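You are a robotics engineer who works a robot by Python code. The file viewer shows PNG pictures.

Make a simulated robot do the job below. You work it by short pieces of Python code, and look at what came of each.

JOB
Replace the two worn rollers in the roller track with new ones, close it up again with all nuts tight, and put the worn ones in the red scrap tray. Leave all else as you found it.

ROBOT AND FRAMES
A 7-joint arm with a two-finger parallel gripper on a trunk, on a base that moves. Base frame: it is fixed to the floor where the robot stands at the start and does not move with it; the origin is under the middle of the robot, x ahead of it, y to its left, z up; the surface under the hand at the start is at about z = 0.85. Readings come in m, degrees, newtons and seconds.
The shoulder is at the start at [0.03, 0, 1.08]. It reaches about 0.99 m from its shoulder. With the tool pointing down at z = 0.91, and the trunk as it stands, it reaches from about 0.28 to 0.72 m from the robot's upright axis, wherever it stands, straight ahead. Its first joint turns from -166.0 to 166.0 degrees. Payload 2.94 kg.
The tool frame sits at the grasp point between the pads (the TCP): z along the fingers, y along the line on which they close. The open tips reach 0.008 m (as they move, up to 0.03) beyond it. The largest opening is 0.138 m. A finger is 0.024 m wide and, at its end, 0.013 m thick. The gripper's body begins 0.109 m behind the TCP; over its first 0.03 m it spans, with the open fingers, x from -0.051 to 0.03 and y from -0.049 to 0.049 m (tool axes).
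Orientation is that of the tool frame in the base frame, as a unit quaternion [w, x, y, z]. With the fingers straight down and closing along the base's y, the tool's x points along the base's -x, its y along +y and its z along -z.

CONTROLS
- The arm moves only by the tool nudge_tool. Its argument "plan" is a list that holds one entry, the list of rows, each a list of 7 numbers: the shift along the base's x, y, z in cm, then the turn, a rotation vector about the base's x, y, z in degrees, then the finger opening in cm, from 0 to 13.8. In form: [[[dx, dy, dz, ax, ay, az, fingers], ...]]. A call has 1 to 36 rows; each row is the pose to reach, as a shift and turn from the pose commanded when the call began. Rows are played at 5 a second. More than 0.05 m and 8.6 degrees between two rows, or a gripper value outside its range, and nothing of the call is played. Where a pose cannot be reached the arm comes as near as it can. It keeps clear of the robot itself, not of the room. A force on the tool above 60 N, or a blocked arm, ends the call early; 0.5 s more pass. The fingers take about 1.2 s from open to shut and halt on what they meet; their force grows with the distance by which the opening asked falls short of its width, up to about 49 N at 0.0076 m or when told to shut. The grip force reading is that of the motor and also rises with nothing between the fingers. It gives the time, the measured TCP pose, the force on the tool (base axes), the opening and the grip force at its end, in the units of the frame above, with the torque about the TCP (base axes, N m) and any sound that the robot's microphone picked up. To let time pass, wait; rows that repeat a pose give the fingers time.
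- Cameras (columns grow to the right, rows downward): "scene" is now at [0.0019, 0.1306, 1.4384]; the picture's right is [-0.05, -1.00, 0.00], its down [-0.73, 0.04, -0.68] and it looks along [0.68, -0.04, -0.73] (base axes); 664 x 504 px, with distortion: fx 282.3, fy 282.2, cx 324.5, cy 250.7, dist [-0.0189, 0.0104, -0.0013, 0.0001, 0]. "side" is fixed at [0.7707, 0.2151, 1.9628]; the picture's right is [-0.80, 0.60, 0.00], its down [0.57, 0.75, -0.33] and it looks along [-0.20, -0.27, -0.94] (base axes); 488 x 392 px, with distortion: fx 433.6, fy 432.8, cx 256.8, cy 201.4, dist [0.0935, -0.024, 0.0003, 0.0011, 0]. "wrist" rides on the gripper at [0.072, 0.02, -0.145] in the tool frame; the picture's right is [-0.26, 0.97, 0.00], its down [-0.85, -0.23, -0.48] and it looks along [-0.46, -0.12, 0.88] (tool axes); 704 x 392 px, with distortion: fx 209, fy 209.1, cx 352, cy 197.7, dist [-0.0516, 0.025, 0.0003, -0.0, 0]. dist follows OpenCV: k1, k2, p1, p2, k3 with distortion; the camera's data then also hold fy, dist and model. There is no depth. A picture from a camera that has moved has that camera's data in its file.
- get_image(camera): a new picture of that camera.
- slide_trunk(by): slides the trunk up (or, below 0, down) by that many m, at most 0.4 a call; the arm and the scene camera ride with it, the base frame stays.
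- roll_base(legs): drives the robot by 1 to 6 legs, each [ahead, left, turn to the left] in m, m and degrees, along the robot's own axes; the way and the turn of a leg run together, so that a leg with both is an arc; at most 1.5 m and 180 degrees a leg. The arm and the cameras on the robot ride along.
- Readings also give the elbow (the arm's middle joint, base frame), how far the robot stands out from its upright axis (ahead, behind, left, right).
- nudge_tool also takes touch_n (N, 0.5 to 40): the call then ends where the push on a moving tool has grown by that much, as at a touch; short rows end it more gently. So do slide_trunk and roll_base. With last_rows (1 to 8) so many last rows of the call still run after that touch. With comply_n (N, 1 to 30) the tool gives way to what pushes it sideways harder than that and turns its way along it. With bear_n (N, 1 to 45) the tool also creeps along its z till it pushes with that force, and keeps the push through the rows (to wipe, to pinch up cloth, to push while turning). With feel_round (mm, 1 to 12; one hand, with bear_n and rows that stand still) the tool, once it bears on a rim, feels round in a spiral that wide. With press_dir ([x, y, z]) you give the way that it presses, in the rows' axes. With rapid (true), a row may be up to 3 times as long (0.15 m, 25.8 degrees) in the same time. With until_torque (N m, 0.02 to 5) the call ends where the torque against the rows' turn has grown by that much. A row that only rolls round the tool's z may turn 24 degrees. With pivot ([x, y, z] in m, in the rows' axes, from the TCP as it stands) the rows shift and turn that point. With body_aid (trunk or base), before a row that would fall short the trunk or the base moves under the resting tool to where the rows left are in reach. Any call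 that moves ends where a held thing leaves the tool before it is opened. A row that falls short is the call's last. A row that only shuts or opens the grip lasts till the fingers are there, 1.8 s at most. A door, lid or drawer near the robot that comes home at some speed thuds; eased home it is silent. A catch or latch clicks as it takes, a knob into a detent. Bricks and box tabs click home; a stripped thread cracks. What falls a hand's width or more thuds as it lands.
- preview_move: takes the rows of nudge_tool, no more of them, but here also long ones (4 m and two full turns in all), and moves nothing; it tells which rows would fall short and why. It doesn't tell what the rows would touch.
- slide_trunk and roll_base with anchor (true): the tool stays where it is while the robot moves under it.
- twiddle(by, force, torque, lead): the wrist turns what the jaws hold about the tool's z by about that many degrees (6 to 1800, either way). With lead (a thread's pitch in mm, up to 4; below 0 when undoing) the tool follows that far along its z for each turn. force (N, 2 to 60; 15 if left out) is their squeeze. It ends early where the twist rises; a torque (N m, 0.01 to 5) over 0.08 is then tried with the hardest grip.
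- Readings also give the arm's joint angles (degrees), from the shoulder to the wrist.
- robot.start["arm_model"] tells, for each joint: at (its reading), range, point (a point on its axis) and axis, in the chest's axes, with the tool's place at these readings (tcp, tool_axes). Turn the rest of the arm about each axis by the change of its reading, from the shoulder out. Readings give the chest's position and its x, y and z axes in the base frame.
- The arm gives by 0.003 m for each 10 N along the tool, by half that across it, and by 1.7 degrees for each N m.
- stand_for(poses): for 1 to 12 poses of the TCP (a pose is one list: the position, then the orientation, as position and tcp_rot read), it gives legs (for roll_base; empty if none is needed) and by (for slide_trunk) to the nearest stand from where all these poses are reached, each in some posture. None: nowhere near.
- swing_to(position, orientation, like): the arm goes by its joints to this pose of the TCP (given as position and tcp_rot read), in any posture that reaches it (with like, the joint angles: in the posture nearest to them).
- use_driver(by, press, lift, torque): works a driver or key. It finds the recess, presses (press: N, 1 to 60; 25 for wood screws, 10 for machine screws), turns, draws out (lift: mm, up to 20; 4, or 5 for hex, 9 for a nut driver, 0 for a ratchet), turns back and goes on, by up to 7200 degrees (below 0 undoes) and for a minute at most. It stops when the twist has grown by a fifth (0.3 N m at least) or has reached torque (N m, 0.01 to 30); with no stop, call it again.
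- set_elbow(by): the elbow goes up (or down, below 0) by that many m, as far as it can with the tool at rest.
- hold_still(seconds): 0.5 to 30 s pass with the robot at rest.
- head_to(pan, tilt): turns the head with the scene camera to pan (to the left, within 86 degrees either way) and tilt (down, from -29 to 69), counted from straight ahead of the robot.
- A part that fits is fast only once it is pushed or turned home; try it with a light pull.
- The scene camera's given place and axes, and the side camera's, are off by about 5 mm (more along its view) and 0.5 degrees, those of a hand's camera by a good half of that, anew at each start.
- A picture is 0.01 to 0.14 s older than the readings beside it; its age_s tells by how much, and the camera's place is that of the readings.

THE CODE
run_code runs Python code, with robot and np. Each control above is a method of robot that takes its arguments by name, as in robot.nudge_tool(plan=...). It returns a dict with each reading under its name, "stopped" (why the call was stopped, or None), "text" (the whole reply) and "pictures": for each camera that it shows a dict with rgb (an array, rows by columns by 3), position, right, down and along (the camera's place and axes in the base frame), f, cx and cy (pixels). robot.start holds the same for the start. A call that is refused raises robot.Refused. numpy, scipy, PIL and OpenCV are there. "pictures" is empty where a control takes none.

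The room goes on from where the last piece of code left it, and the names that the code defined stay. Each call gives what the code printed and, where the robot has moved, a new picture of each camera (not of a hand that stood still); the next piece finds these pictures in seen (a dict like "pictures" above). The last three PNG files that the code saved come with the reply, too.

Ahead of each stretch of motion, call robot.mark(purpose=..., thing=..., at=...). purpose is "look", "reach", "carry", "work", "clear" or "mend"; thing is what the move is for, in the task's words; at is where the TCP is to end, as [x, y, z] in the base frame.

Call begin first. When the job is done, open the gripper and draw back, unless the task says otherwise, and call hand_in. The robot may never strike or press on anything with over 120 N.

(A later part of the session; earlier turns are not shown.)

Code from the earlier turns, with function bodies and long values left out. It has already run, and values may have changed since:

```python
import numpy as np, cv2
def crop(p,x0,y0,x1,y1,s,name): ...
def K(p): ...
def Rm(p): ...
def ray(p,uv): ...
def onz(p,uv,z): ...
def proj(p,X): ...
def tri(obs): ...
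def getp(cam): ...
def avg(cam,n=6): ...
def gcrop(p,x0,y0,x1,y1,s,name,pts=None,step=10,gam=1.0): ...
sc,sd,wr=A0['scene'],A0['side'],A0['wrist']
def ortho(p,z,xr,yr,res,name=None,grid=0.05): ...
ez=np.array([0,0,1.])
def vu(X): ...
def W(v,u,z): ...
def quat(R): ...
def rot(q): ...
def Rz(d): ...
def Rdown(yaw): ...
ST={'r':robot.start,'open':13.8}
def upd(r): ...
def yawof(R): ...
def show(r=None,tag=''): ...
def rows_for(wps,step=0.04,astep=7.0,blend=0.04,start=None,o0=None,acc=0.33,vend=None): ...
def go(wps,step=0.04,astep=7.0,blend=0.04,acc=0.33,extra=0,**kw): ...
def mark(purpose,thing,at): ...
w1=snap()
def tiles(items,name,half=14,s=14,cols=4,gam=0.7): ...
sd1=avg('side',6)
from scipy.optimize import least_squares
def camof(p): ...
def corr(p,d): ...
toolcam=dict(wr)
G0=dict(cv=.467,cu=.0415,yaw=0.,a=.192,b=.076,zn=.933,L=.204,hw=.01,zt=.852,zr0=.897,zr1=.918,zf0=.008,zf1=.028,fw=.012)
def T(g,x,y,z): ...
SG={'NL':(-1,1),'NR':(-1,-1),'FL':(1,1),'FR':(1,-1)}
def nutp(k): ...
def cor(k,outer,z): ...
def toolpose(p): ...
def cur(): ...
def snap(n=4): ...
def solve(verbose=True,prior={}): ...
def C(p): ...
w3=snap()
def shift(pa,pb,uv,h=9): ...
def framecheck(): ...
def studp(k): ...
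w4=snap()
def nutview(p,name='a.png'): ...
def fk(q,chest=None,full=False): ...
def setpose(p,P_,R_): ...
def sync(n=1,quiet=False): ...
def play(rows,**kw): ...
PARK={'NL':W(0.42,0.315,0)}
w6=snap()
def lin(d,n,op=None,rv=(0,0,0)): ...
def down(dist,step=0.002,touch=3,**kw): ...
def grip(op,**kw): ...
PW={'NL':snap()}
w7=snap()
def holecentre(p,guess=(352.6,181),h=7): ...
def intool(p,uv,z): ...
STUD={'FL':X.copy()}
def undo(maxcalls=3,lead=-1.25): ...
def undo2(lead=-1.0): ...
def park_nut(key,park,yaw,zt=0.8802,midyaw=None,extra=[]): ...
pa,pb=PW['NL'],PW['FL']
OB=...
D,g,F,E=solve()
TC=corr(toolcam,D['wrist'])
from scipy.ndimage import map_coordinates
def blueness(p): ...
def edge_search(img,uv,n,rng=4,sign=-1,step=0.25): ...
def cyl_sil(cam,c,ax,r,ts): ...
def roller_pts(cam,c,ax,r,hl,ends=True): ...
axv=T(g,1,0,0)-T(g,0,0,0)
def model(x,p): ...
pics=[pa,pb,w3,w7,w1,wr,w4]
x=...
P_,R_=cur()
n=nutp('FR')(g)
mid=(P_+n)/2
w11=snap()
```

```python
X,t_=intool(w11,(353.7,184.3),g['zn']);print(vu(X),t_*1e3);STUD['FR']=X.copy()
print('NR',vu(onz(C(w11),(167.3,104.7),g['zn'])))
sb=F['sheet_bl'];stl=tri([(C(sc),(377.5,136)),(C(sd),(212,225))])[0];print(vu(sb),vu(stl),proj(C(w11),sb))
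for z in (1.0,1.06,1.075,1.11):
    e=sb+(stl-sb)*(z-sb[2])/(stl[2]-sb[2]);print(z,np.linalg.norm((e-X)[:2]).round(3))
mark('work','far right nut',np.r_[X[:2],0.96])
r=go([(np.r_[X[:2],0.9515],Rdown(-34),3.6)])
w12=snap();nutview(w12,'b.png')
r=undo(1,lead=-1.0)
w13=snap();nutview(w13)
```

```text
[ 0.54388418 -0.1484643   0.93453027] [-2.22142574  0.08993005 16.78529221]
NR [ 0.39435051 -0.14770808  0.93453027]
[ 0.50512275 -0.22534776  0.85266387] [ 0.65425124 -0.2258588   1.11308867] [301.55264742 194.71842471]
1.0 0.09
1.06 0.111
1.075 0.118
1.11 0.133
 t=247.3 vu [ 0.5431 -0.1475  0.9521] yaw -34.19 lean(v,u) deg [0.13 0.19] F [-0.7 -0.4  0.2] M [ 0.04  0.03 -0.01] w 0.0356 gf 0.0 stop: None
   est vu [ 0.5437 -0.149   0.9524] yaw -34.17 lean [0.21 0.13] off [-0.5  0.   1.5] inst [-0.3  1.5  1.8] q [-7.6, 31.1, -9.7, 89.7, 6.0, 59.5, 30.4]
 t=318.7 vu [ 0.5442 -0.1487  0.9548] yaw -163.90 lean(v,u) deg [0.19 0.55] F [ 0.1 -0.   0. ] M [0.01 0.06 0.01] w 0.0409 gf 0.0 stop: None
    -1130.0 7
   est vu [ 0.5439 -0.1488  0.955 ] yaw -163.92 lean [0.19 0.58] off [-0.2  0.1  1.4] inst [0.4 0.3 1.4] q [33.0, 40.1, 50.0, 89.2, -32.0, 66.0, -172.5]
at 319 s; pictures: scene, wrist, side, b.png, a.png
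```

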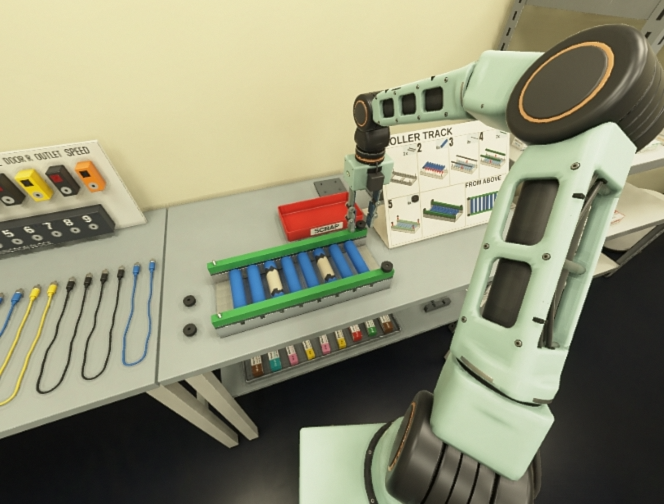

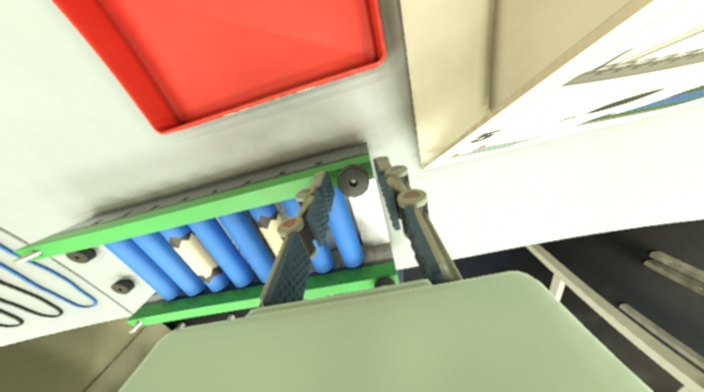

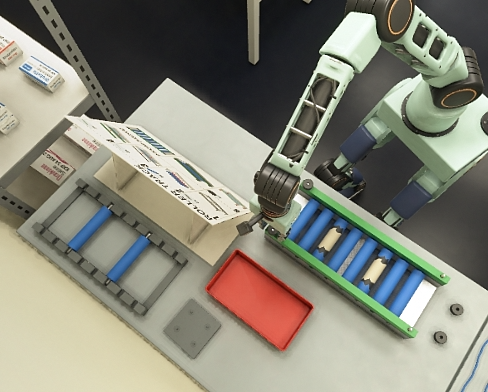

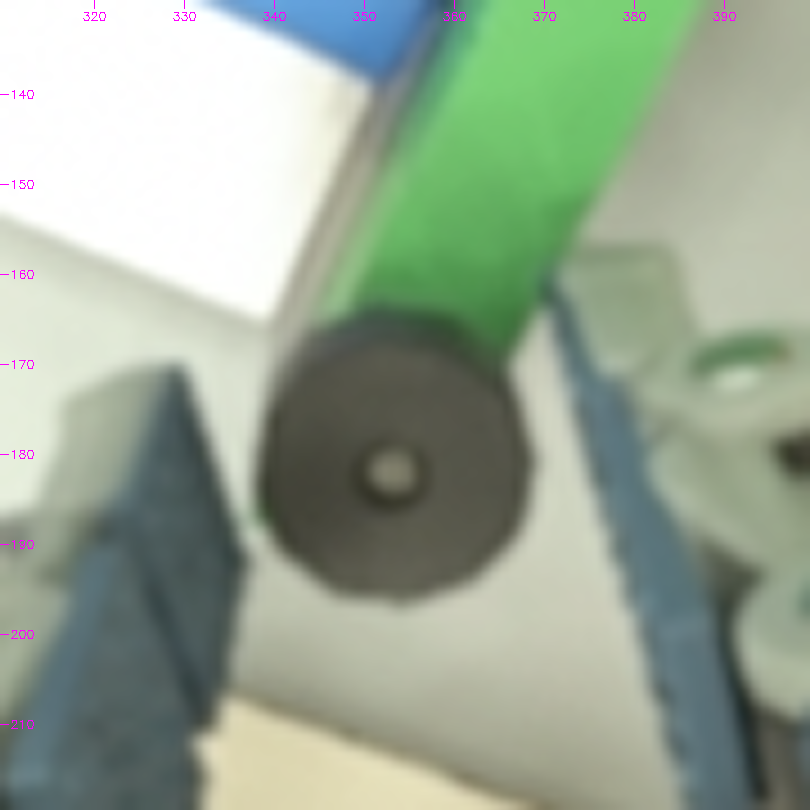

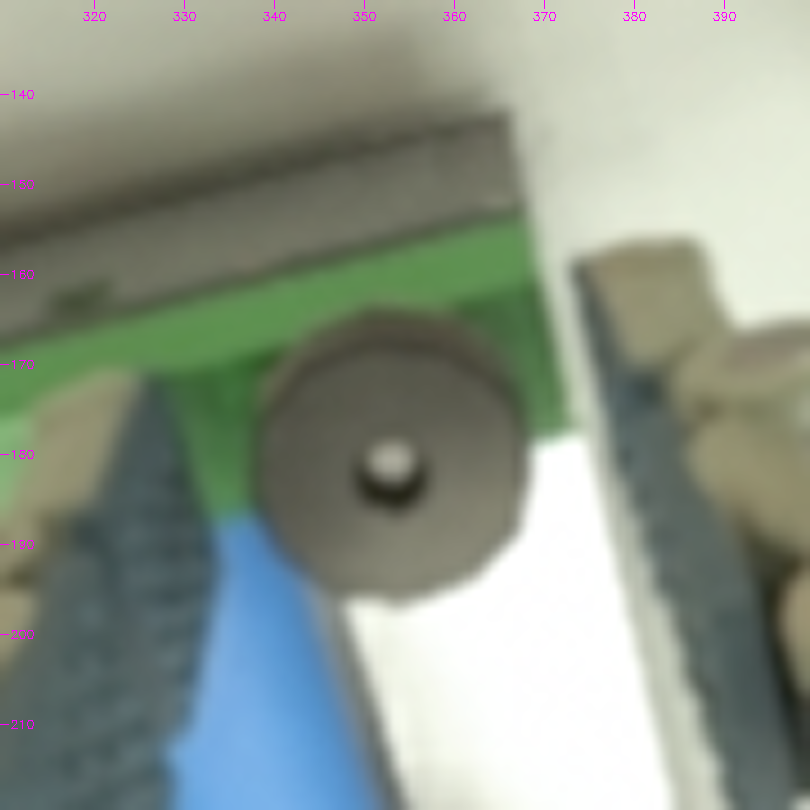

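```python
s_=avg('side',4);print([shift(sd1,s_,uv) for uv in [(212,265),(66,118),(130,128),(307.6,183.1),(237,250)]])
r=undo2()
w14=snap();nutview(w14)
s_=avg('side',4);print([shift(sd1,s_,uv) for uv in [(212,265),(66,118),(130,128),(307.6,183.1),(237,250)]])
```

```text
[(array([-0.02,  0.02], dtype=float32), 0.999), (array([ 0.01, -0.  ], dtype=float32), 1.0), (array([-0.01, -0.01], dtype=float32), 1.0), (array([0.37, 0.13], dtype=float32), 0.955), (array([-0.06,  0.08], dtype=float32), 0.992)]
 t=346.2 vu [ 0.5423 -0.1485  0.9605] yaw -163.79 lean(v,u) deg [0.05 0.34] F [ 0.5  0.5 -0.9] M [-0.   -0.01 -0.02] w 0.0278 gf 48.4 stop: it has come off its thread and is still held
    -360.0 3
   est vu [ 0.5435 -0.1486  0.9613] yaw -163.81 lean [0.05 0.33] off [-0.6 -0.1  1.5] inst [-1.8 -0.6  1.8] q [32.9, 39.7, 50.2, 88.8, -31.9, 66.8, -172.6]
[(array([-0.03, -0.01], dtype=float32), 0.999), (array([ 0.01, -0.  ], dtype=float32), 1.0), (array([-0.  , -0.01], dtype=float32), 1.0), (array([0.68, 0.25], dtype=float32), 0.877), (array([-0.07,  0.06], dtype=float32), 0.993)]
at 346 s; pictures: scene, wrist, side, a.png
```

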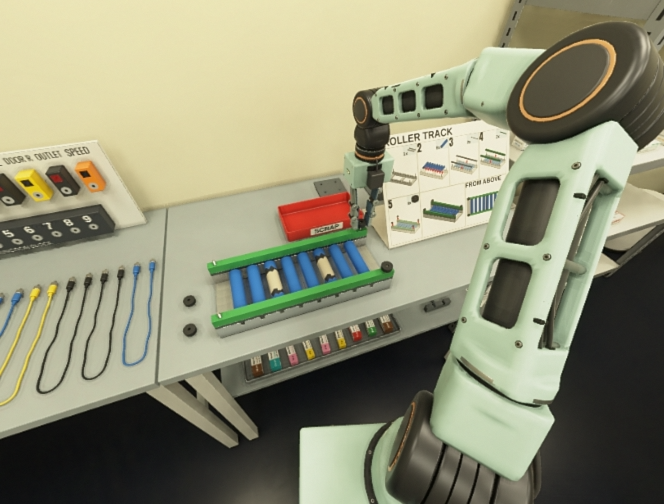

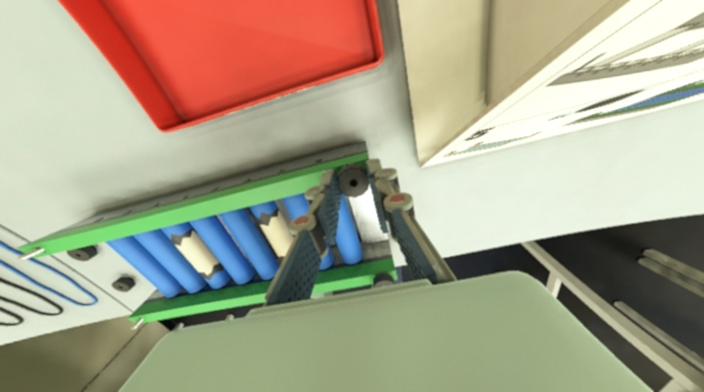

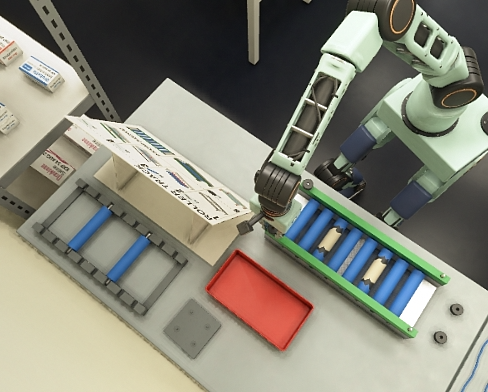

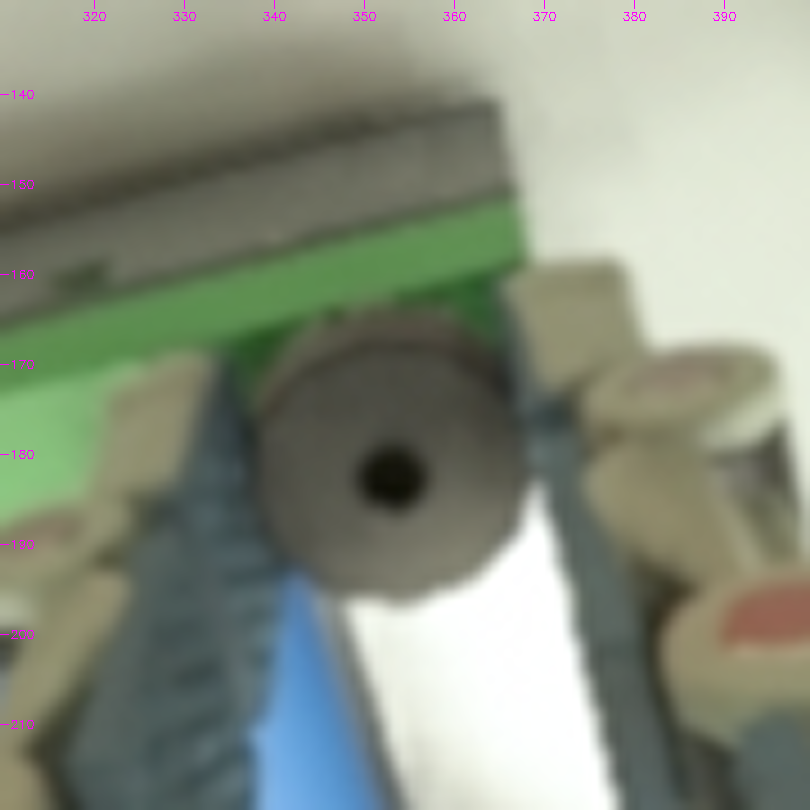

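```python
r=park_nut('FR',W(0.452,-0.212,0),106,zt=0.8825,midyaw=135,extra=[(W(0.48,-0.165,0.99),Rdown(170))])
if r['stopped'] and 'force' in r['stopped']:
    mark('clear','far right nut',cur()[0]+[0,0,0.1])
    grip(4.1)
    P_,R_=cur();n=W(0.3937,-0.1482,0)
    mark('reach','near right nut',np.r_[n[:2],0.952])
    r=go([(P_+[0,0,0.108],Rdown(90)),(np.r_[n[:2],0.992],Rdown(30)),(np.r_[n[:2],0.952],Rdown(16))],blend=[0.025,0.02],astep=8.3)
    w15=snap();nutview(w15)
    tiles([(w15,(352.6,182))],'b.png',half=18,s=20,cols=1)
```

```text
t=347.5 vu [ 0.5438 -0.1484  0.9893] yaw -163.79 lean(v,u) deg [0.05 0.34] F [-0.5 -0.2  0.1] M [-0.03  0.01 -0.03] w 0.0278 gf 48.6 stop: None
   est vu [ 0.5434 -0.1492  0.9893] yaw -163.86 lean [0.06 0.28] off [-0.4  0.3  1.6] inst [0.2 1.4 1.9] q [34.7, 39.0, 53.8, 86.7, -32.3, 70.9, -172.4]
 t=350.8 vu [ 0.4527 -0.2115  0.8893] yaw 106.26 lean(v,u) deg [-0.07  0.09] F [-0.2  0.8  0.5] M [0.02 0.02 0.02] w 0.0278 gf 48.9 stop: None
   est vu [ 0.4523 -0.211   0.8906] yaw 106.31 lean [-0.1   0.14] off [-0.3  0.1  1.4] inst [-0.1 -0.5  0.7] q [34.8, 31.2, 31.8, 107.0, -21.4, 48.0, -98.5]
 t=352.5 vu [ 0.4523 -0.2119  0.8812] yaw 106.26 lean(v,u) deg [-0.07  0.09] F [-0.9 -0.4  0.3] M [-0.01  0.    0.  ] w 0.0278 gf 48.5 stop: stopped in row 6: the force on the tool changed by as much as was asked; the commanded pose now lies on the row's line, as far along as the tool got
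   est vu [ 0.452  -0.2116  0.8815] yaw 106.31 lean [-0.1   0.19] off [-0.2  0.1  1.3] inst [ 0.1 -0.1  1.1] q [34.5, 32.1, 31.3, 107.3, -22.0, 46.9, -98.1]
 t=353.5 vu [ 0.4522 -0.2119  0.8812] yaw 106.26 lean(v,u) deg [-0.07  0.09] F [-1.   0.2 -0.7] M [-0.02 -0.   -0.01] w 0.041 gf 0.1 stop: None
   est vu [ 0.4521 -0.2117  0.8815] yaw 106.31 lean [-0.1   0.19] off [-0.1  0.   1.3] inst [ 0.1 -0.1  1.1] q [34.5, 32.1, 31.3, 107.3, -22.0, 46.9, -98.1]
   > mean force: [0.05, -0.35, 0.0]
 t=356.9 vu [ 0.3931 -0.1482  0.9514] yaw 15.98 lean(v,u) deg [-0.24 -0.08] F [-0.8  0.9 -0.6] M [-0.01  0.01  0.  ] w 0.041 gf 0.1 stop: None
   est vu [ 0.3942 -0.1475  0.9517] yaw 15.90 lean [-0.26 -0.09] off [-0.3 -0.   1.3] inst [-0.8 -0.2  1.6] q [24.5, 12.2, 21.8, 119.5, -6.1, 49.5, -15.0]
at 357 s; pictures: scene, wrist, side, a.png, b.png
```

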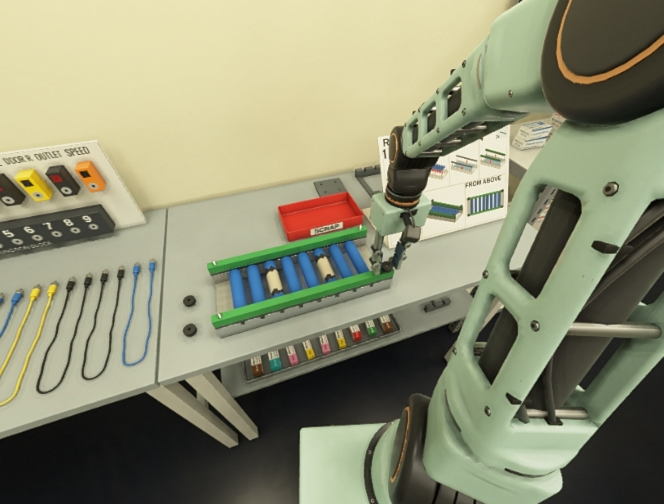

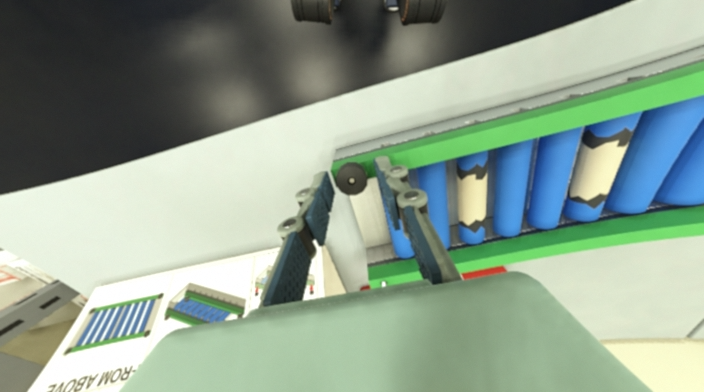

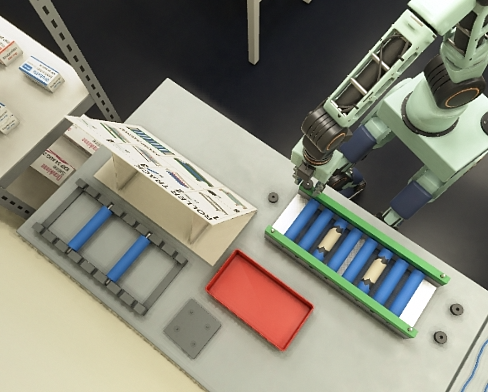

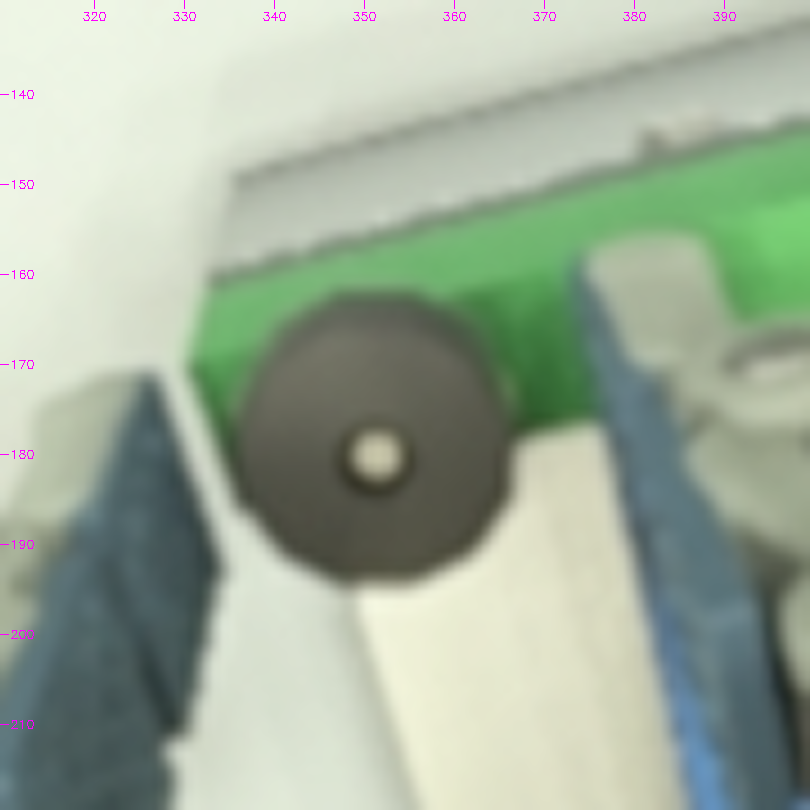

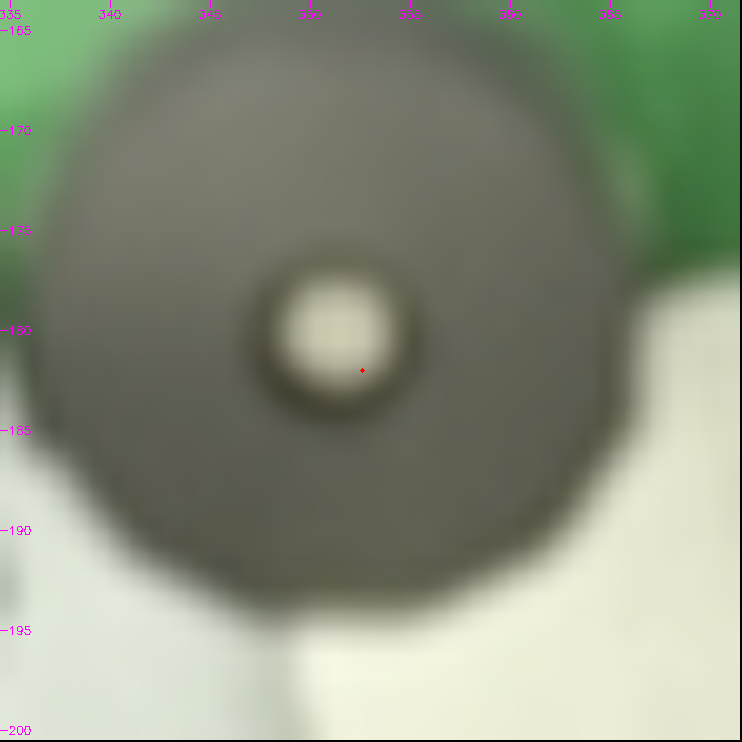

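```python
X,t_=intool(w15,(351.2,180.5),g['zn']);print(vu(X),t_*1e3);STUD['NR']=X.copy()
mark('work','near right nut',np.r_[X[:2],0.96])
r=go([(np.r_[X[:2],0.9515],Rdown(16),3.6)])
w16=snap();nutview(w16,'b.png')
r=undo(1,lead=-1.0)
w17=snap()
if not r['stopped']: r=undo2()
w18=snap();nutview(w18)
```

```text
[ 0.3925074  -0.14863693  0.93453027] [ 1.59872695 -1.07970725 17.16216127]
 t=357.8 vu [ 0.3923 -0.149   0.9517] yaw 15.98 lean(v,u) deg [ 0.21 -0.15] F [-0.2  0.7  0.2] M [ 0.03 -0.01 -0.06] w 0.0361 gf 0.0 stop: None
   est vu [ 0.3923 -0.1495  0.952 ] yaw 15.89 lean [ 0.21 -0.2 ] off [-0.   0.1  1.5] inst [0.7 0.6 1.9] q [24.9, 11.7, 21.7, 120.1, -5.9, 48.9, -15.6]
 t=429.8 vu [ 0.3923 -0.1495  0.9543] yaw 150.93 lean(v,u) deg [-0.63  0.51] F [ 0.4 -0.1  0.7] M [-0.02 -0.02  0.01] w 0.0411 gf 0.1 stop: None
    -1036.0 7
   est vu [ 0.3924 -0.1483  0.9544] yaw 150.84 lean [-0.64  0.53] off [-0.1  0.   1.6] inst [-0.3 -0.4  1.9] q [25.8, 12.2, 22.7, 119.1, -5.7, 50.5, -150.7]
 t=470.1 vu [ 0.3916 -0.1485  0.9595] yaw 150.81 lean(v,u) deg [-0.81  0.21] F [ 0.2 -0.2  0.2] M [ 0.01 -0.01 -0.01] w 0.028 gf 49.4 stop: it has come off its thread and is still held
    -540.0 4
   est vu [ 0.3916 -0.1487  0.9607] yaw 150.81 lean [-0.87  0.22] off [-0.   0.1  1.6] inst [0.2 0.3 1.5] q [23.0, 11.4, 19.7, 118.6, -5.0, 51.7, -151.3]
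at 470 s; pictures: scene, wrist, side, b.png, a.png
```

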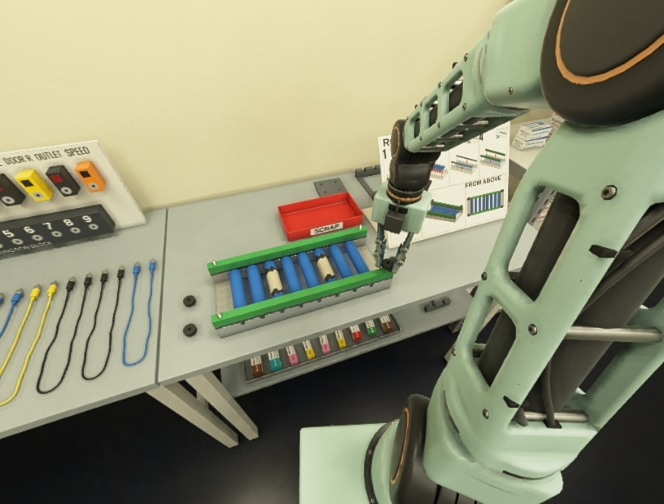

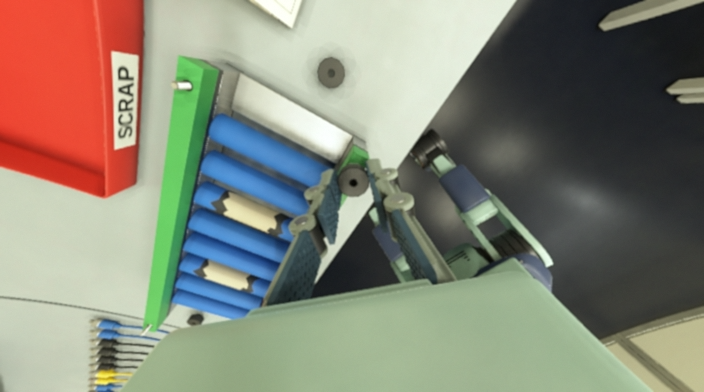

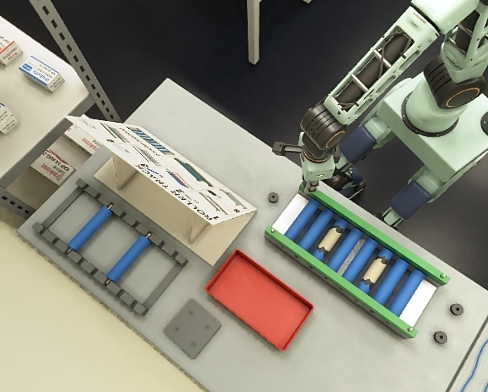

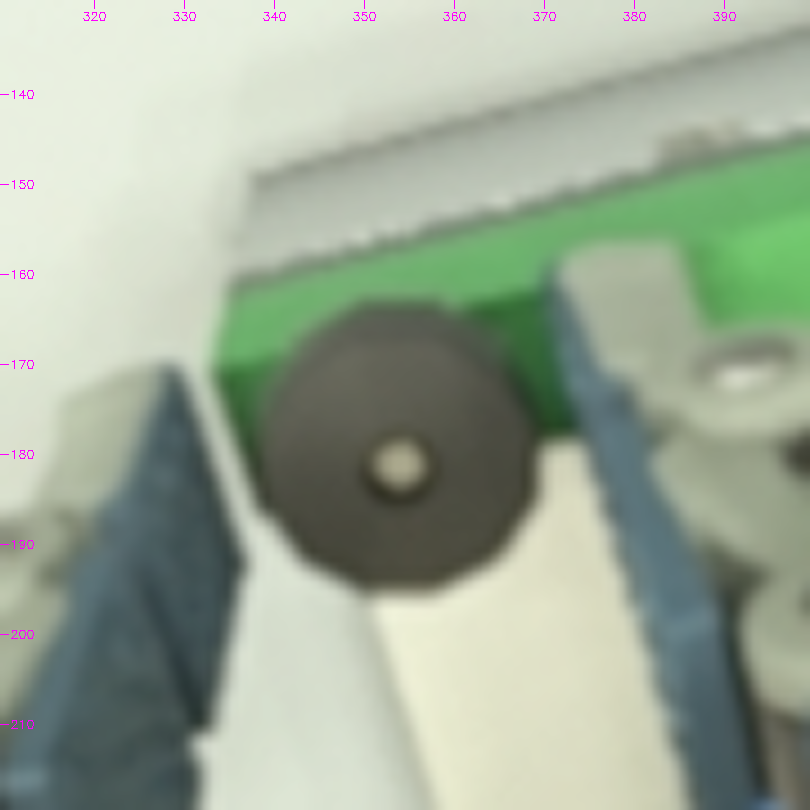

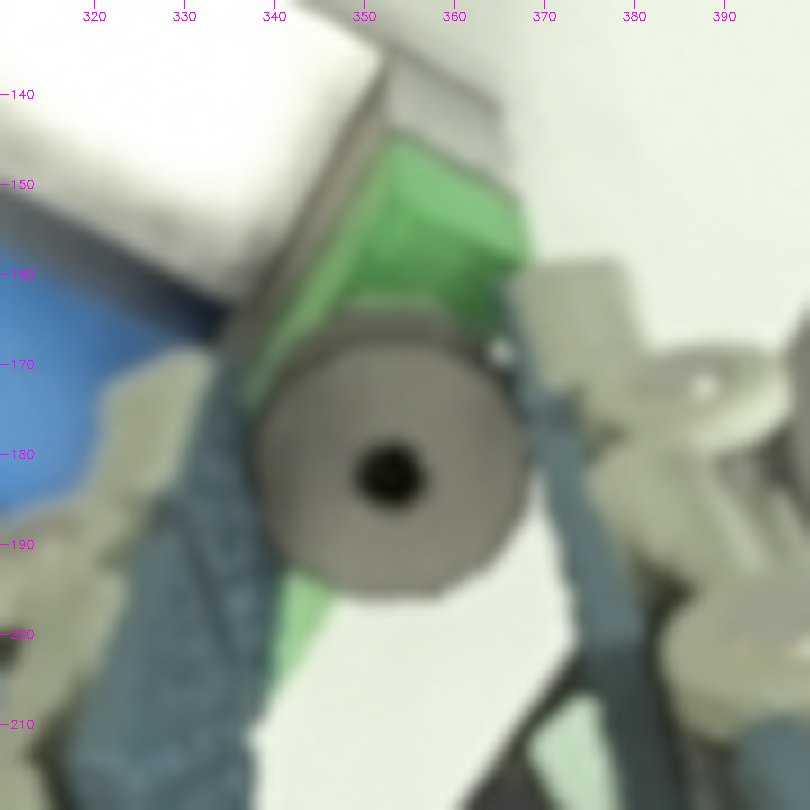

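```python
r=park_nut('NR',W(0.378,-0.214,0),106,zt=0.8825,midyaw=125)
UC=0.0434;VN=0.3926;VF=0.544;YB=105.94
if r['stopped'] and 'force' in r['stopped']:
    mark('clear','near right nut',cur()[0]+[0,0,0.1])
    grip(4.1)
    P_,R_=cur()
    mark('reach','near green rail',W(VN,UC,0.931))
    r=go([(P_+[0,0,0.115],Rdown(YB),4.1),(W(VN,UC,0.997),None,3.4),(W(VN,UC,0.931),None,3.2)],blend=[0.03,0.04])
    w19=snap();gcrop(w19,200,0,520,300,4,'a.png',gam=0.8,step=20)
```

```text
t=471.3 vu [ 0.392  -0.1498  0.9887] yaw 150.81 lean(v,u) deg [-0.91  0.27] F [ 0.6 -0.6  0.5] M [-0.02  0.01  0.03] w 0.028 gf 49.1 stop: None
   est vu [ 0.392  -0.1484  0.9887] yaw 150.78 lean [-0.89  0.26] off [-0.1  0.   1.7] inst [-0.1 -0.2  2. ] q [23.4, 8.9, 19.9, 116.4, -3.7, 56.2, -152.4]
 t=473.4 vu [ 0.3786 -0.2143  0.8899] yaw 106.26 lean(v,u) deg [-0.16 -0.55] F [-0.6  0.3 -0.3] M [ 0.02  0.02 -0.02] w 0.028 gf 48.7 stop: None
   est vu [ 0.3784 -0.2133  0.8902] yaw 106.21 lean [-0.09 -0.41] off [ 0.  -0.2  1.6] inst [ 0.3 -0.9  1.1] q [22.6, 19.9, 9.6, 120.4, -5.6, 40.0, -115.5]
 t=475.2 vu [ 0.378  -0.214   0.8814] yaw 106.42 lean(v,u) deg [ 0.05 -0.25] F [ 0.4 -1.3  0.1] M [-0.01 -0.01  0.01] w 0.028 gf 48.6 stop: stopped in row 6: the force on the tool changed by as much as was asked; the commanded pose now lies on the row's line, as far along as the tool got
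   est vu [ 0.3791 -0.2137  0.8817] yaw 106.29 lean [ 0.03 -0.32] off [-0.2 -0.2  1.6] inst [-0.9  0.   1.6] q [22.5, 21.0, 9.5, 120.6, -5.9, 38.6, -115.3]
 t=475.8 vu [ 0.3779 -0.2139  0.8814] yaw 106.26 lean(v,u) deg [ 0.16 -0.02] F [ 0.5 -0.8  0.5] M [-0.01  0.01  0.  ] w 0.0413 gf 0.1 stop: None
   est vu [ 0.3789 -0.2136  0.8817] yaw 106.27 lean [0.17 0.1 ] off [-0.4 -0.1  1.7] inst [-1.   0.3  2.1] q [23.1, 21.1, 9.8, 120.5, -5.3, 38.7, -116.1]
   > mean force: [-0.04, 0.01, -0.09]
 t=479.0 vu [0.3915 0.0443 0.9293] yaw 105.78 lean(v,u) deg [-0.02 -0.16] F [-0.6 -0.2 -0.1] M [ 0.    0.   -0.01] w 0.0319 gf 0.0 stop: None
   est vu [0.3916 0.0439 0.9302] yaw 105.75 lean [-0.03 -0.14] off [-0.3  0.   1.7] inst [0.  0.2 1.6] q [0.1, 11.4, 26.5, 125.5, -7.4, 44.6, -74.5]
at 479 s; pictures: scene, wrist, side, a.png
```

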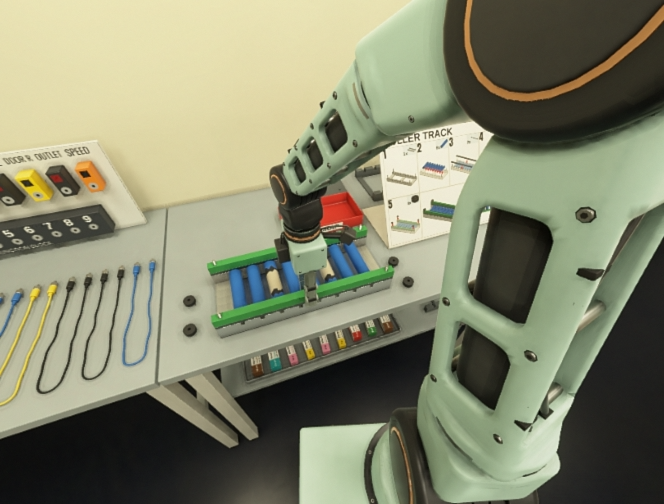

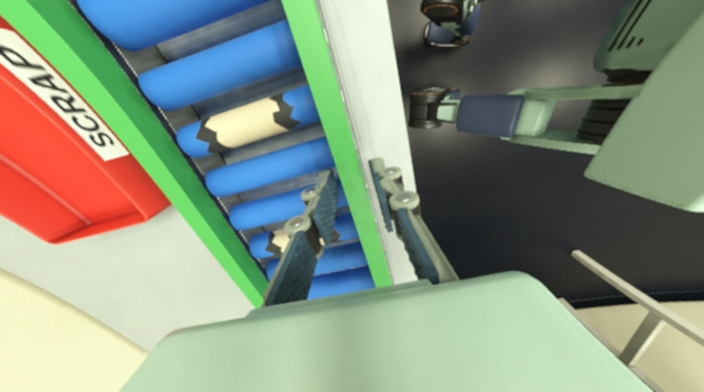

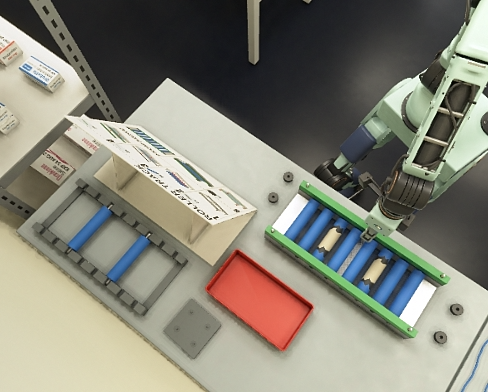

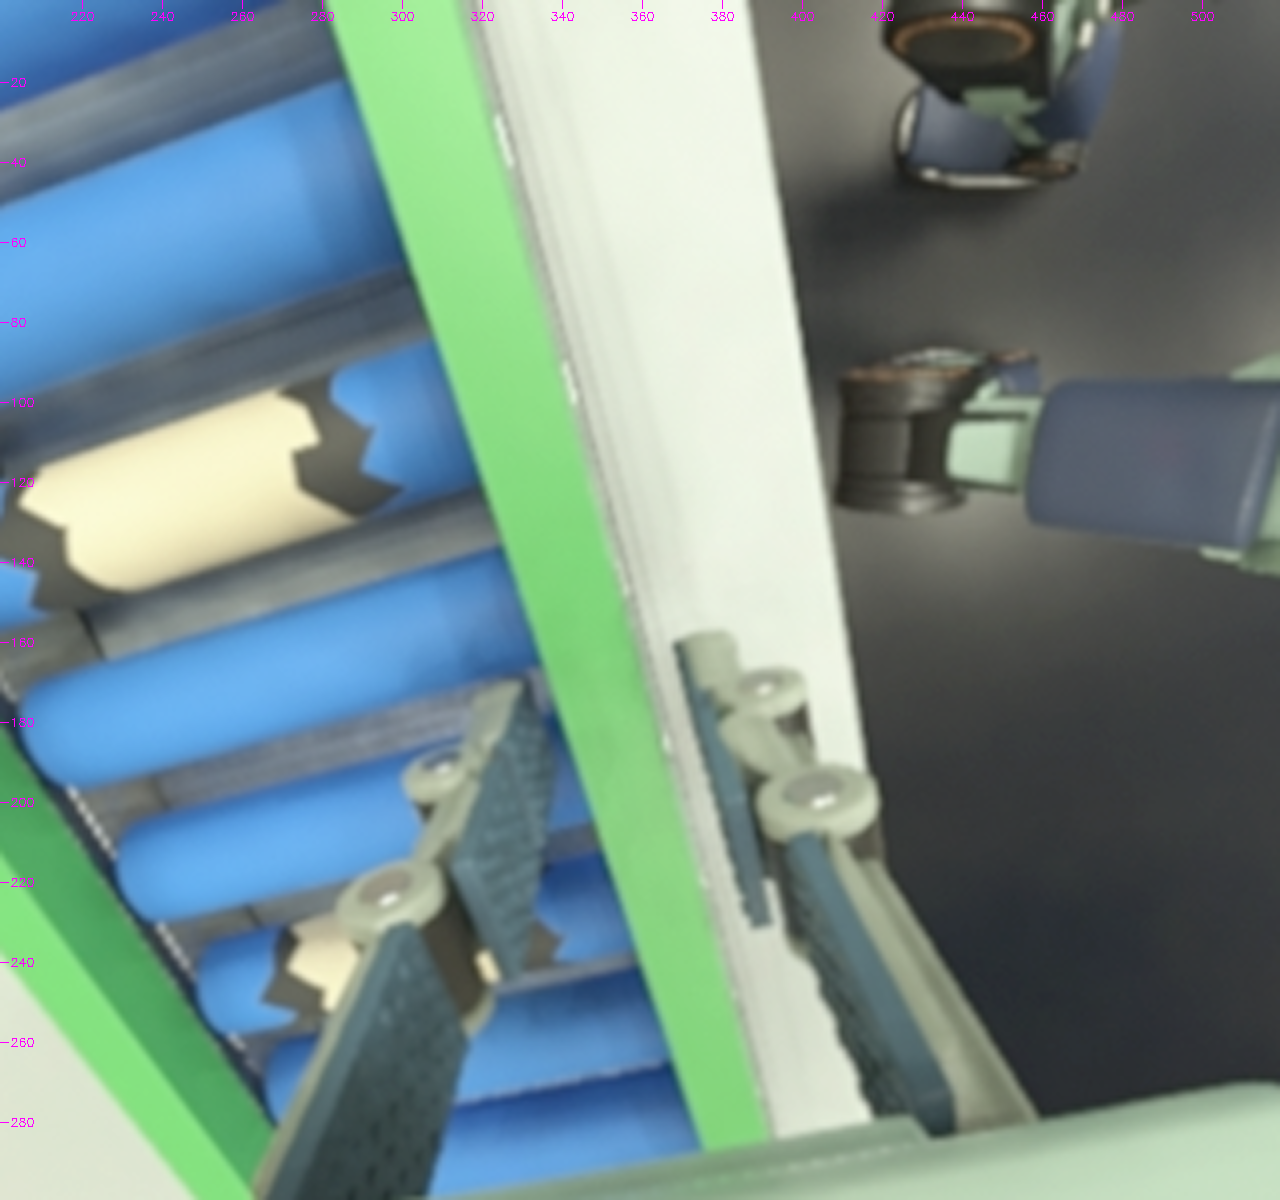

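```python
def greenness(p):
    im=p['rgb'].astype(float);return (im[...,1]-0.5*(im[...,0]+im[...,2]))
def lum(p): return p['rgb'].astype(float)@[.3,.59,.11]
def line_meas(cam,img,A,B,nrm,n=40,rng=3,sign=-1,thr=4):
    X=A+np.outer(np.linspace(0,1,n),B-A);uv=proj(cam,X);tg=proj(cam,X+1e-4*(B-A))-uv;tg/=np.linalg.norm(tg,axis=1)[:,None]
    nn=np.c_[-tg[:,1],tg[:,0]];o=proj(cam,X+1e-4*nrm)-uv;nn*=np.sign((nn*o).sum(1))[:,None]
    s,b,k=edge_search(img,uv,nn,rng,sign);H,Wd=img.shape
    ok=k&(b>thr)&(uv[:,0]>3)&(uv[:,0]<Wd-4)&(uv[:,1]>3)&(uv[:,1]<H-4)
    return uv+s[:,None]*nn,ok,s,b
def fitline(X):
    # y as a function of x, robust
    s=least_squares(lambda c:(X[:,1]-c[0]-c[1]*X[:,0])/1e-4,[np.median(X[:,1]),0],loss='cauchy',f_scale=1.5,x_scale=1e-3)
    return s.x,np.median(np.abs(s.fun))*1e-4
def edge_in_tool(p,img,y,z,sgn,xr=(-0.10,0.11),rng=3,sign=-1,thr=4):
    uv,ok,s,b=line_meas(TC,img,np.array([xr[0],y,z]),np.array([xr[1],y,z]),np.array([0,sgn,0.]),n=60,rng=rng,sign=sign,thr=thr)
    X=onz(TC,uv[ok],z);c,e=fitline(X);return c,e,ok.sum(),uv[ok]
def rail_in_tool(p,ztop,zbot,hw=0.0089,quiet=False):
    G=greenness(p)
    a=edge_in_tool(p,G,-hw,ztop,-1,rng=4);b=edge_in_tool(p,G,hw,zbot,1,rng=4)
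    y0=(a[0][0]+b[0][0])/2;sl=(a[0][1]+b[0][1])/2
    if not quiet: print('rail in tool: y0 %.2f mm, width %.2f, skew %.2f deg (%.2f/%.2f), n %d %d, res %.2f %.2f'%(y0*1e3,(b[0][0]-a[0][0])*1e3,np.degrees(sl),np.degrees(a[0][1]),np.degrees(b[0][1]),a[2],b[2],a[1]*1e3,b[1]*1e3))
    return y0,sl
zt_=cur()[0][2]
rail_in_tool(w19,zt_-g['zr1'],zt_-g['zr0'])
REF={}
def refs(key):
    REF[key]={'wrist':snap(5),'scene':avg('scene',5),'side':avg('side',5),'pose':cur(),'r':ST['r']}
refs('railN_open')
```

```text
rail in tool: y0 -0.51 mm, width 17.39, skew -0.16 deg (-0.13/-0.19), n 60 60, res 0.08 0.12
at 479 s; pictures: none, as the robot has not moved
```

```python
def row(d=(0,0,0),yaw=0,op=None): return [float(x) for x in (*(np.array(d)*100),0,0,yaw,ST['open'] if op is None else op)]
def settle_grip(d,yaw,op0,op=0.0):
    return play([row(d,yaw,op0),row(d,yaw,op)]+[row(d,yaw,op)]*2)
mark('reach','near green rail',cur()[0])
r=settle_grip(W(0.0005,-0.0003,0.0004),0.16,2.6)
refs('railN_grip');zt_=cur()[0][2];rail_in_tool(REF['railN_grip']['wrist'],zt_-g['zr1'],zt_-g['zr0'])
mark('carry','near green rail',W(0.37,-0.465,0.885))
r=go([(cur()[0]+[0,0,0.046],)],step=0.008,extra=2,touch_n=10)
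refs('railN_hover');rail_in_tool(REF['railN_hover']['wrist'],zt_-g['zr1'],zt_-g['zr0'])
gcrop(REF['railN_hover']['scene'],195,200,425,345,6,'a.png')
gcrop(REF['railN_hover']['wrist'],200,0,520,300,4,'b.png',gam=0.8,step=20)
```

```text
t=480.2 vu [0.3931 0.0442 0.93  ] yaw 105.78 lean(v,u) deg [-0.02 -0.16] F [ 0.2 -0.3  0.3] M [-0.1  -0.05  0.  ] w 0.0182 gf 48.7 stop: None
   est vu [0.3924 0.0436 0.9302] yaw 105.81 lean [-0.05 -0.1 ] off [-0.1  0.1  1.7] inst [0.6 0.5 1.9] q [0.2, 11.5, 26.5, 125.4, -7.4, 44.6, -74.7]
   > mean force: [-0.2, -0.49, 0.14]
rail in tool: y0 -0.53 mm, width 17.30, skew -0.03 deg (-0.05/-0.01), n 60 47, res 0.07 0.16
 t=483.0 vu [0.3918 0.0431 0.9761] yaw 105.69 lean(v,u) deg [-0.02 -0.16] F [-0.2  0.4 -1.8] M [-0.02  0.03  0.  ] w 0.0182 gf 48.1 stop: None
   est vu [0.3924 0.0427 0.9765] yaw 105.75 lean [-0.   -0.15] off [-0.1  0.2  1.8] inst [-0.2  0.3  2.2] q [1.5, 6.3, 27.0, 122.2, -3.8, 52.3, -78.1]
   > mean force: [-0.34, -0.32, -2.21]
rail in tool: y0 -0.37 mm, width 17.35, skew -0.04 deg (-0.06/-0.02), n 60 47, res 0.12 0.16
at 483 s; pictures: scene, wrist, side, a.png, b.png
```

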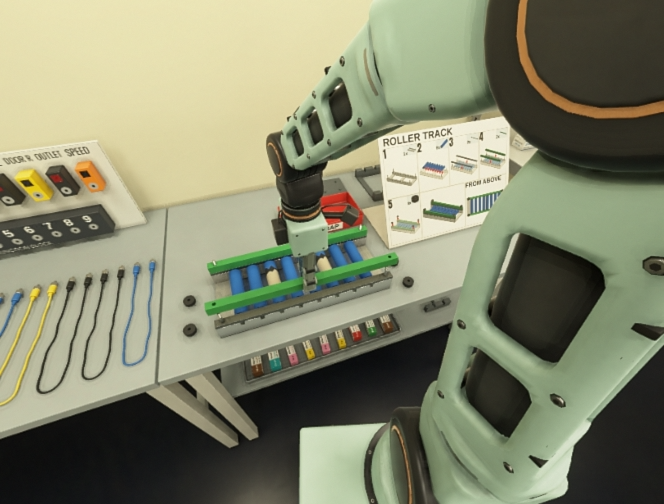

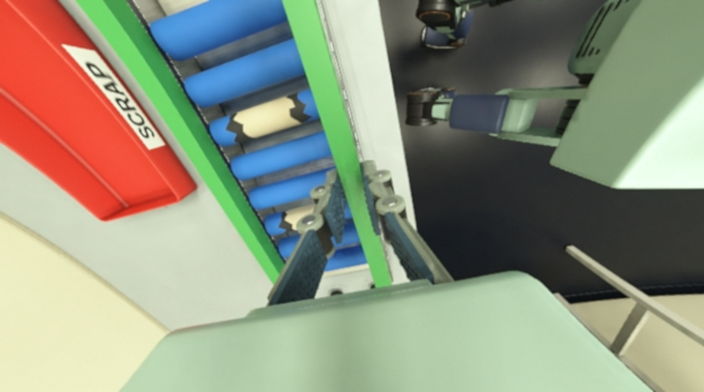

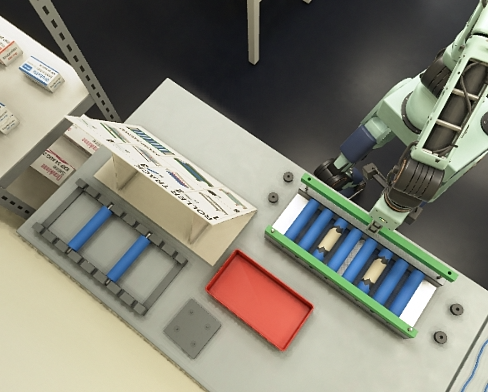

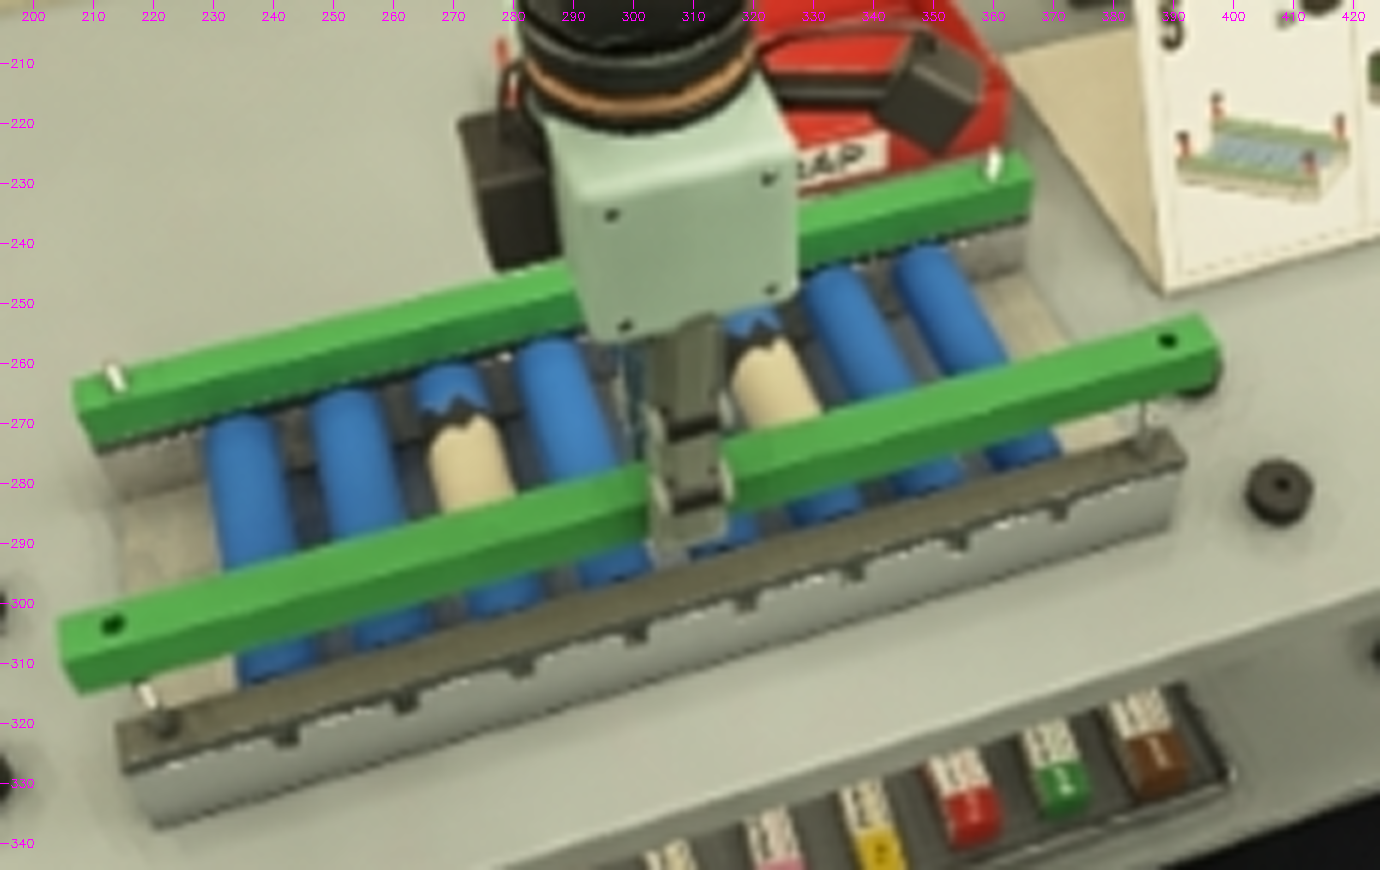

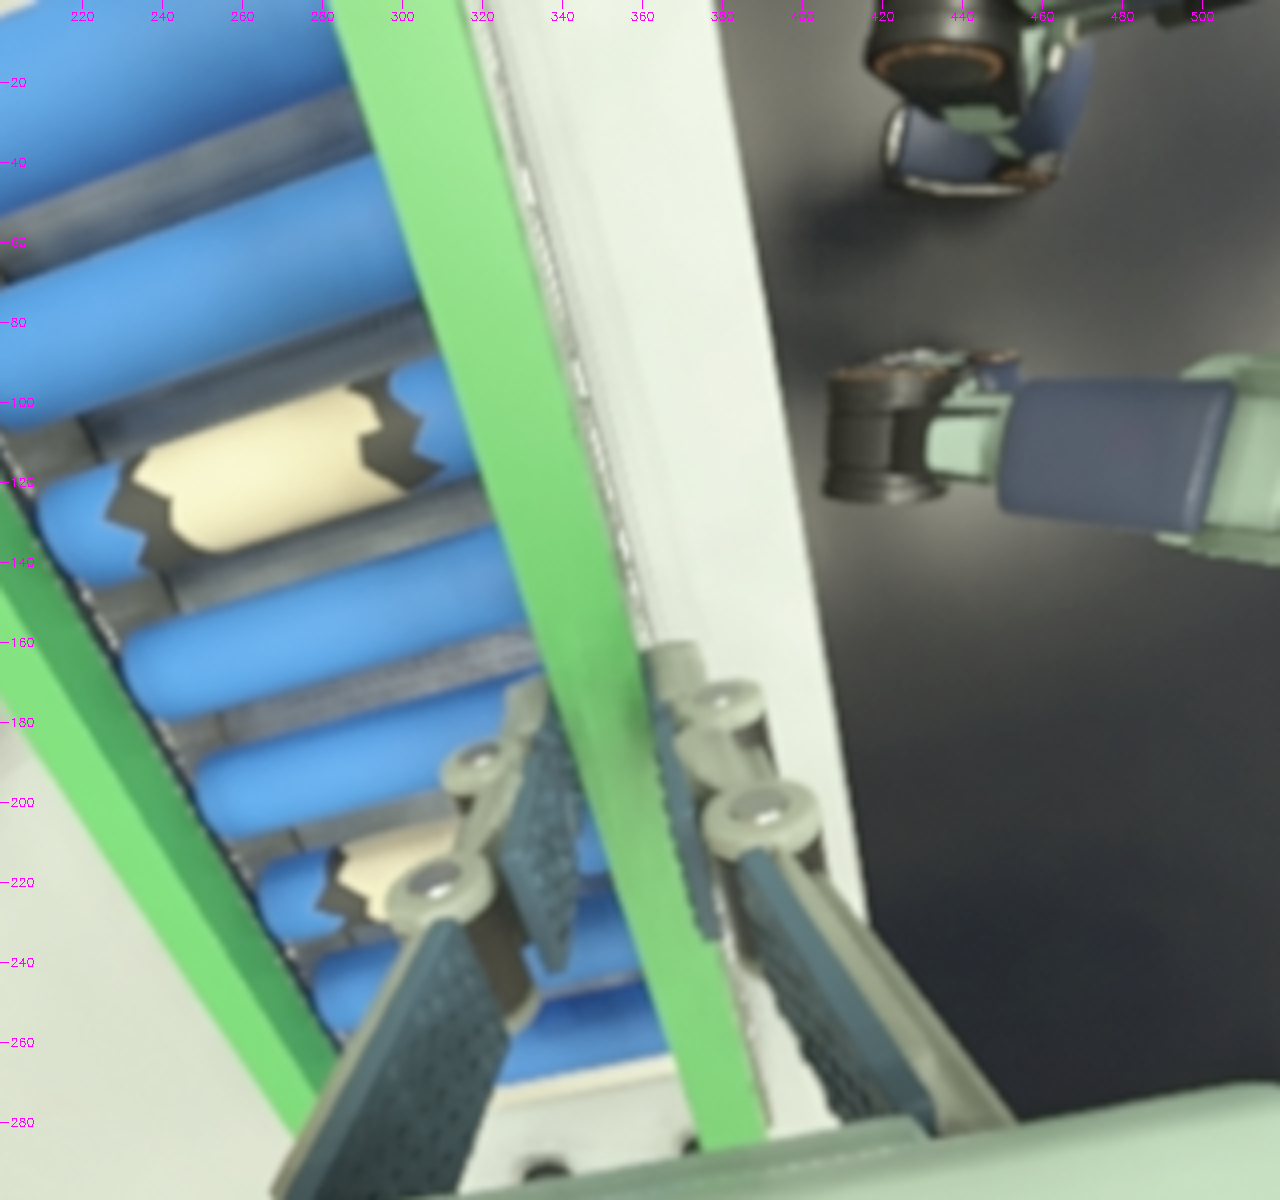

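```python
print('table corner',vu(onz(C(sd),(165.5,77),0.85)),vu(onz(C(sd),(18,231),0.85)))
UP=-0.462;VPN=0.368;VPF=0.44
P_,R_=cur()
r=go([(W(VN-0.005,-0.1,0.982),),(W(VPN,UP,0.975),),(W(VPN,UP,0.892),)],blend=[0.05,0.05],step=0.036)
r=down(0.014,touch=4)
PARK['railN']=cur();refs('railN_park')
rail_in_tool(REF['railN_park']['wrist'],zt_-g['zr1'],zt_-g['zr0'])
```

```text
table corner [ 0.33312894 -0.69236507  0.85      ] [ 0.92028492 -0.68351549  0.85      ]
 t=487.1 vu [ 0.3673 -0.4633  0.8921] yaw 105.69 lean(v,u) deg [-0.02 -0.16] F [-0.3  0.1 -1.6] M [ 0.02 -0.01  0.  ] w 0.0182 gf 49.1 stop: None
   est vu [ 0.3685 -0.4632  0.8925] yaw 105.70 lean [ 0.04 -0.15] off [-0.4  0.3  1.9] inst [-1.4  0.5  2.1] q [40.2, 40.4, 4.4, 84.0, -3.5, 55.6, -140.6]
 t=489.1 vu [ 0.3676 -0.464   0.8815] yaw 105.69 lean(v,u) deg [-0.02 -0.16] F [-0.2  0.6  0.2] M [0.03 0.02 0.  ] w 0.0182 gf 48.3 stop: stopped in row 7: the force on the tool changed by as much as was asked; the commanded pose now lies on the row's line, as far along as the tool got
   est vu [ 0.3677 -0.462   0.8829] yaw 105.70 lean [ 0.01 -0.09] off [-0.3 -0.1  1.8] inst [ 0.2 -1.1  1.5] q [40.2, 41.0, 4.4, 84.7, -3.6, 54.4, -140.5]
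rail in tool: y0 -0.40 mm, width 17.18, skew 0.00 deg (-0.00/0.00), n 60 49, res 0.05 0.10
at 489 s; pictures: scene, wrist, side
```

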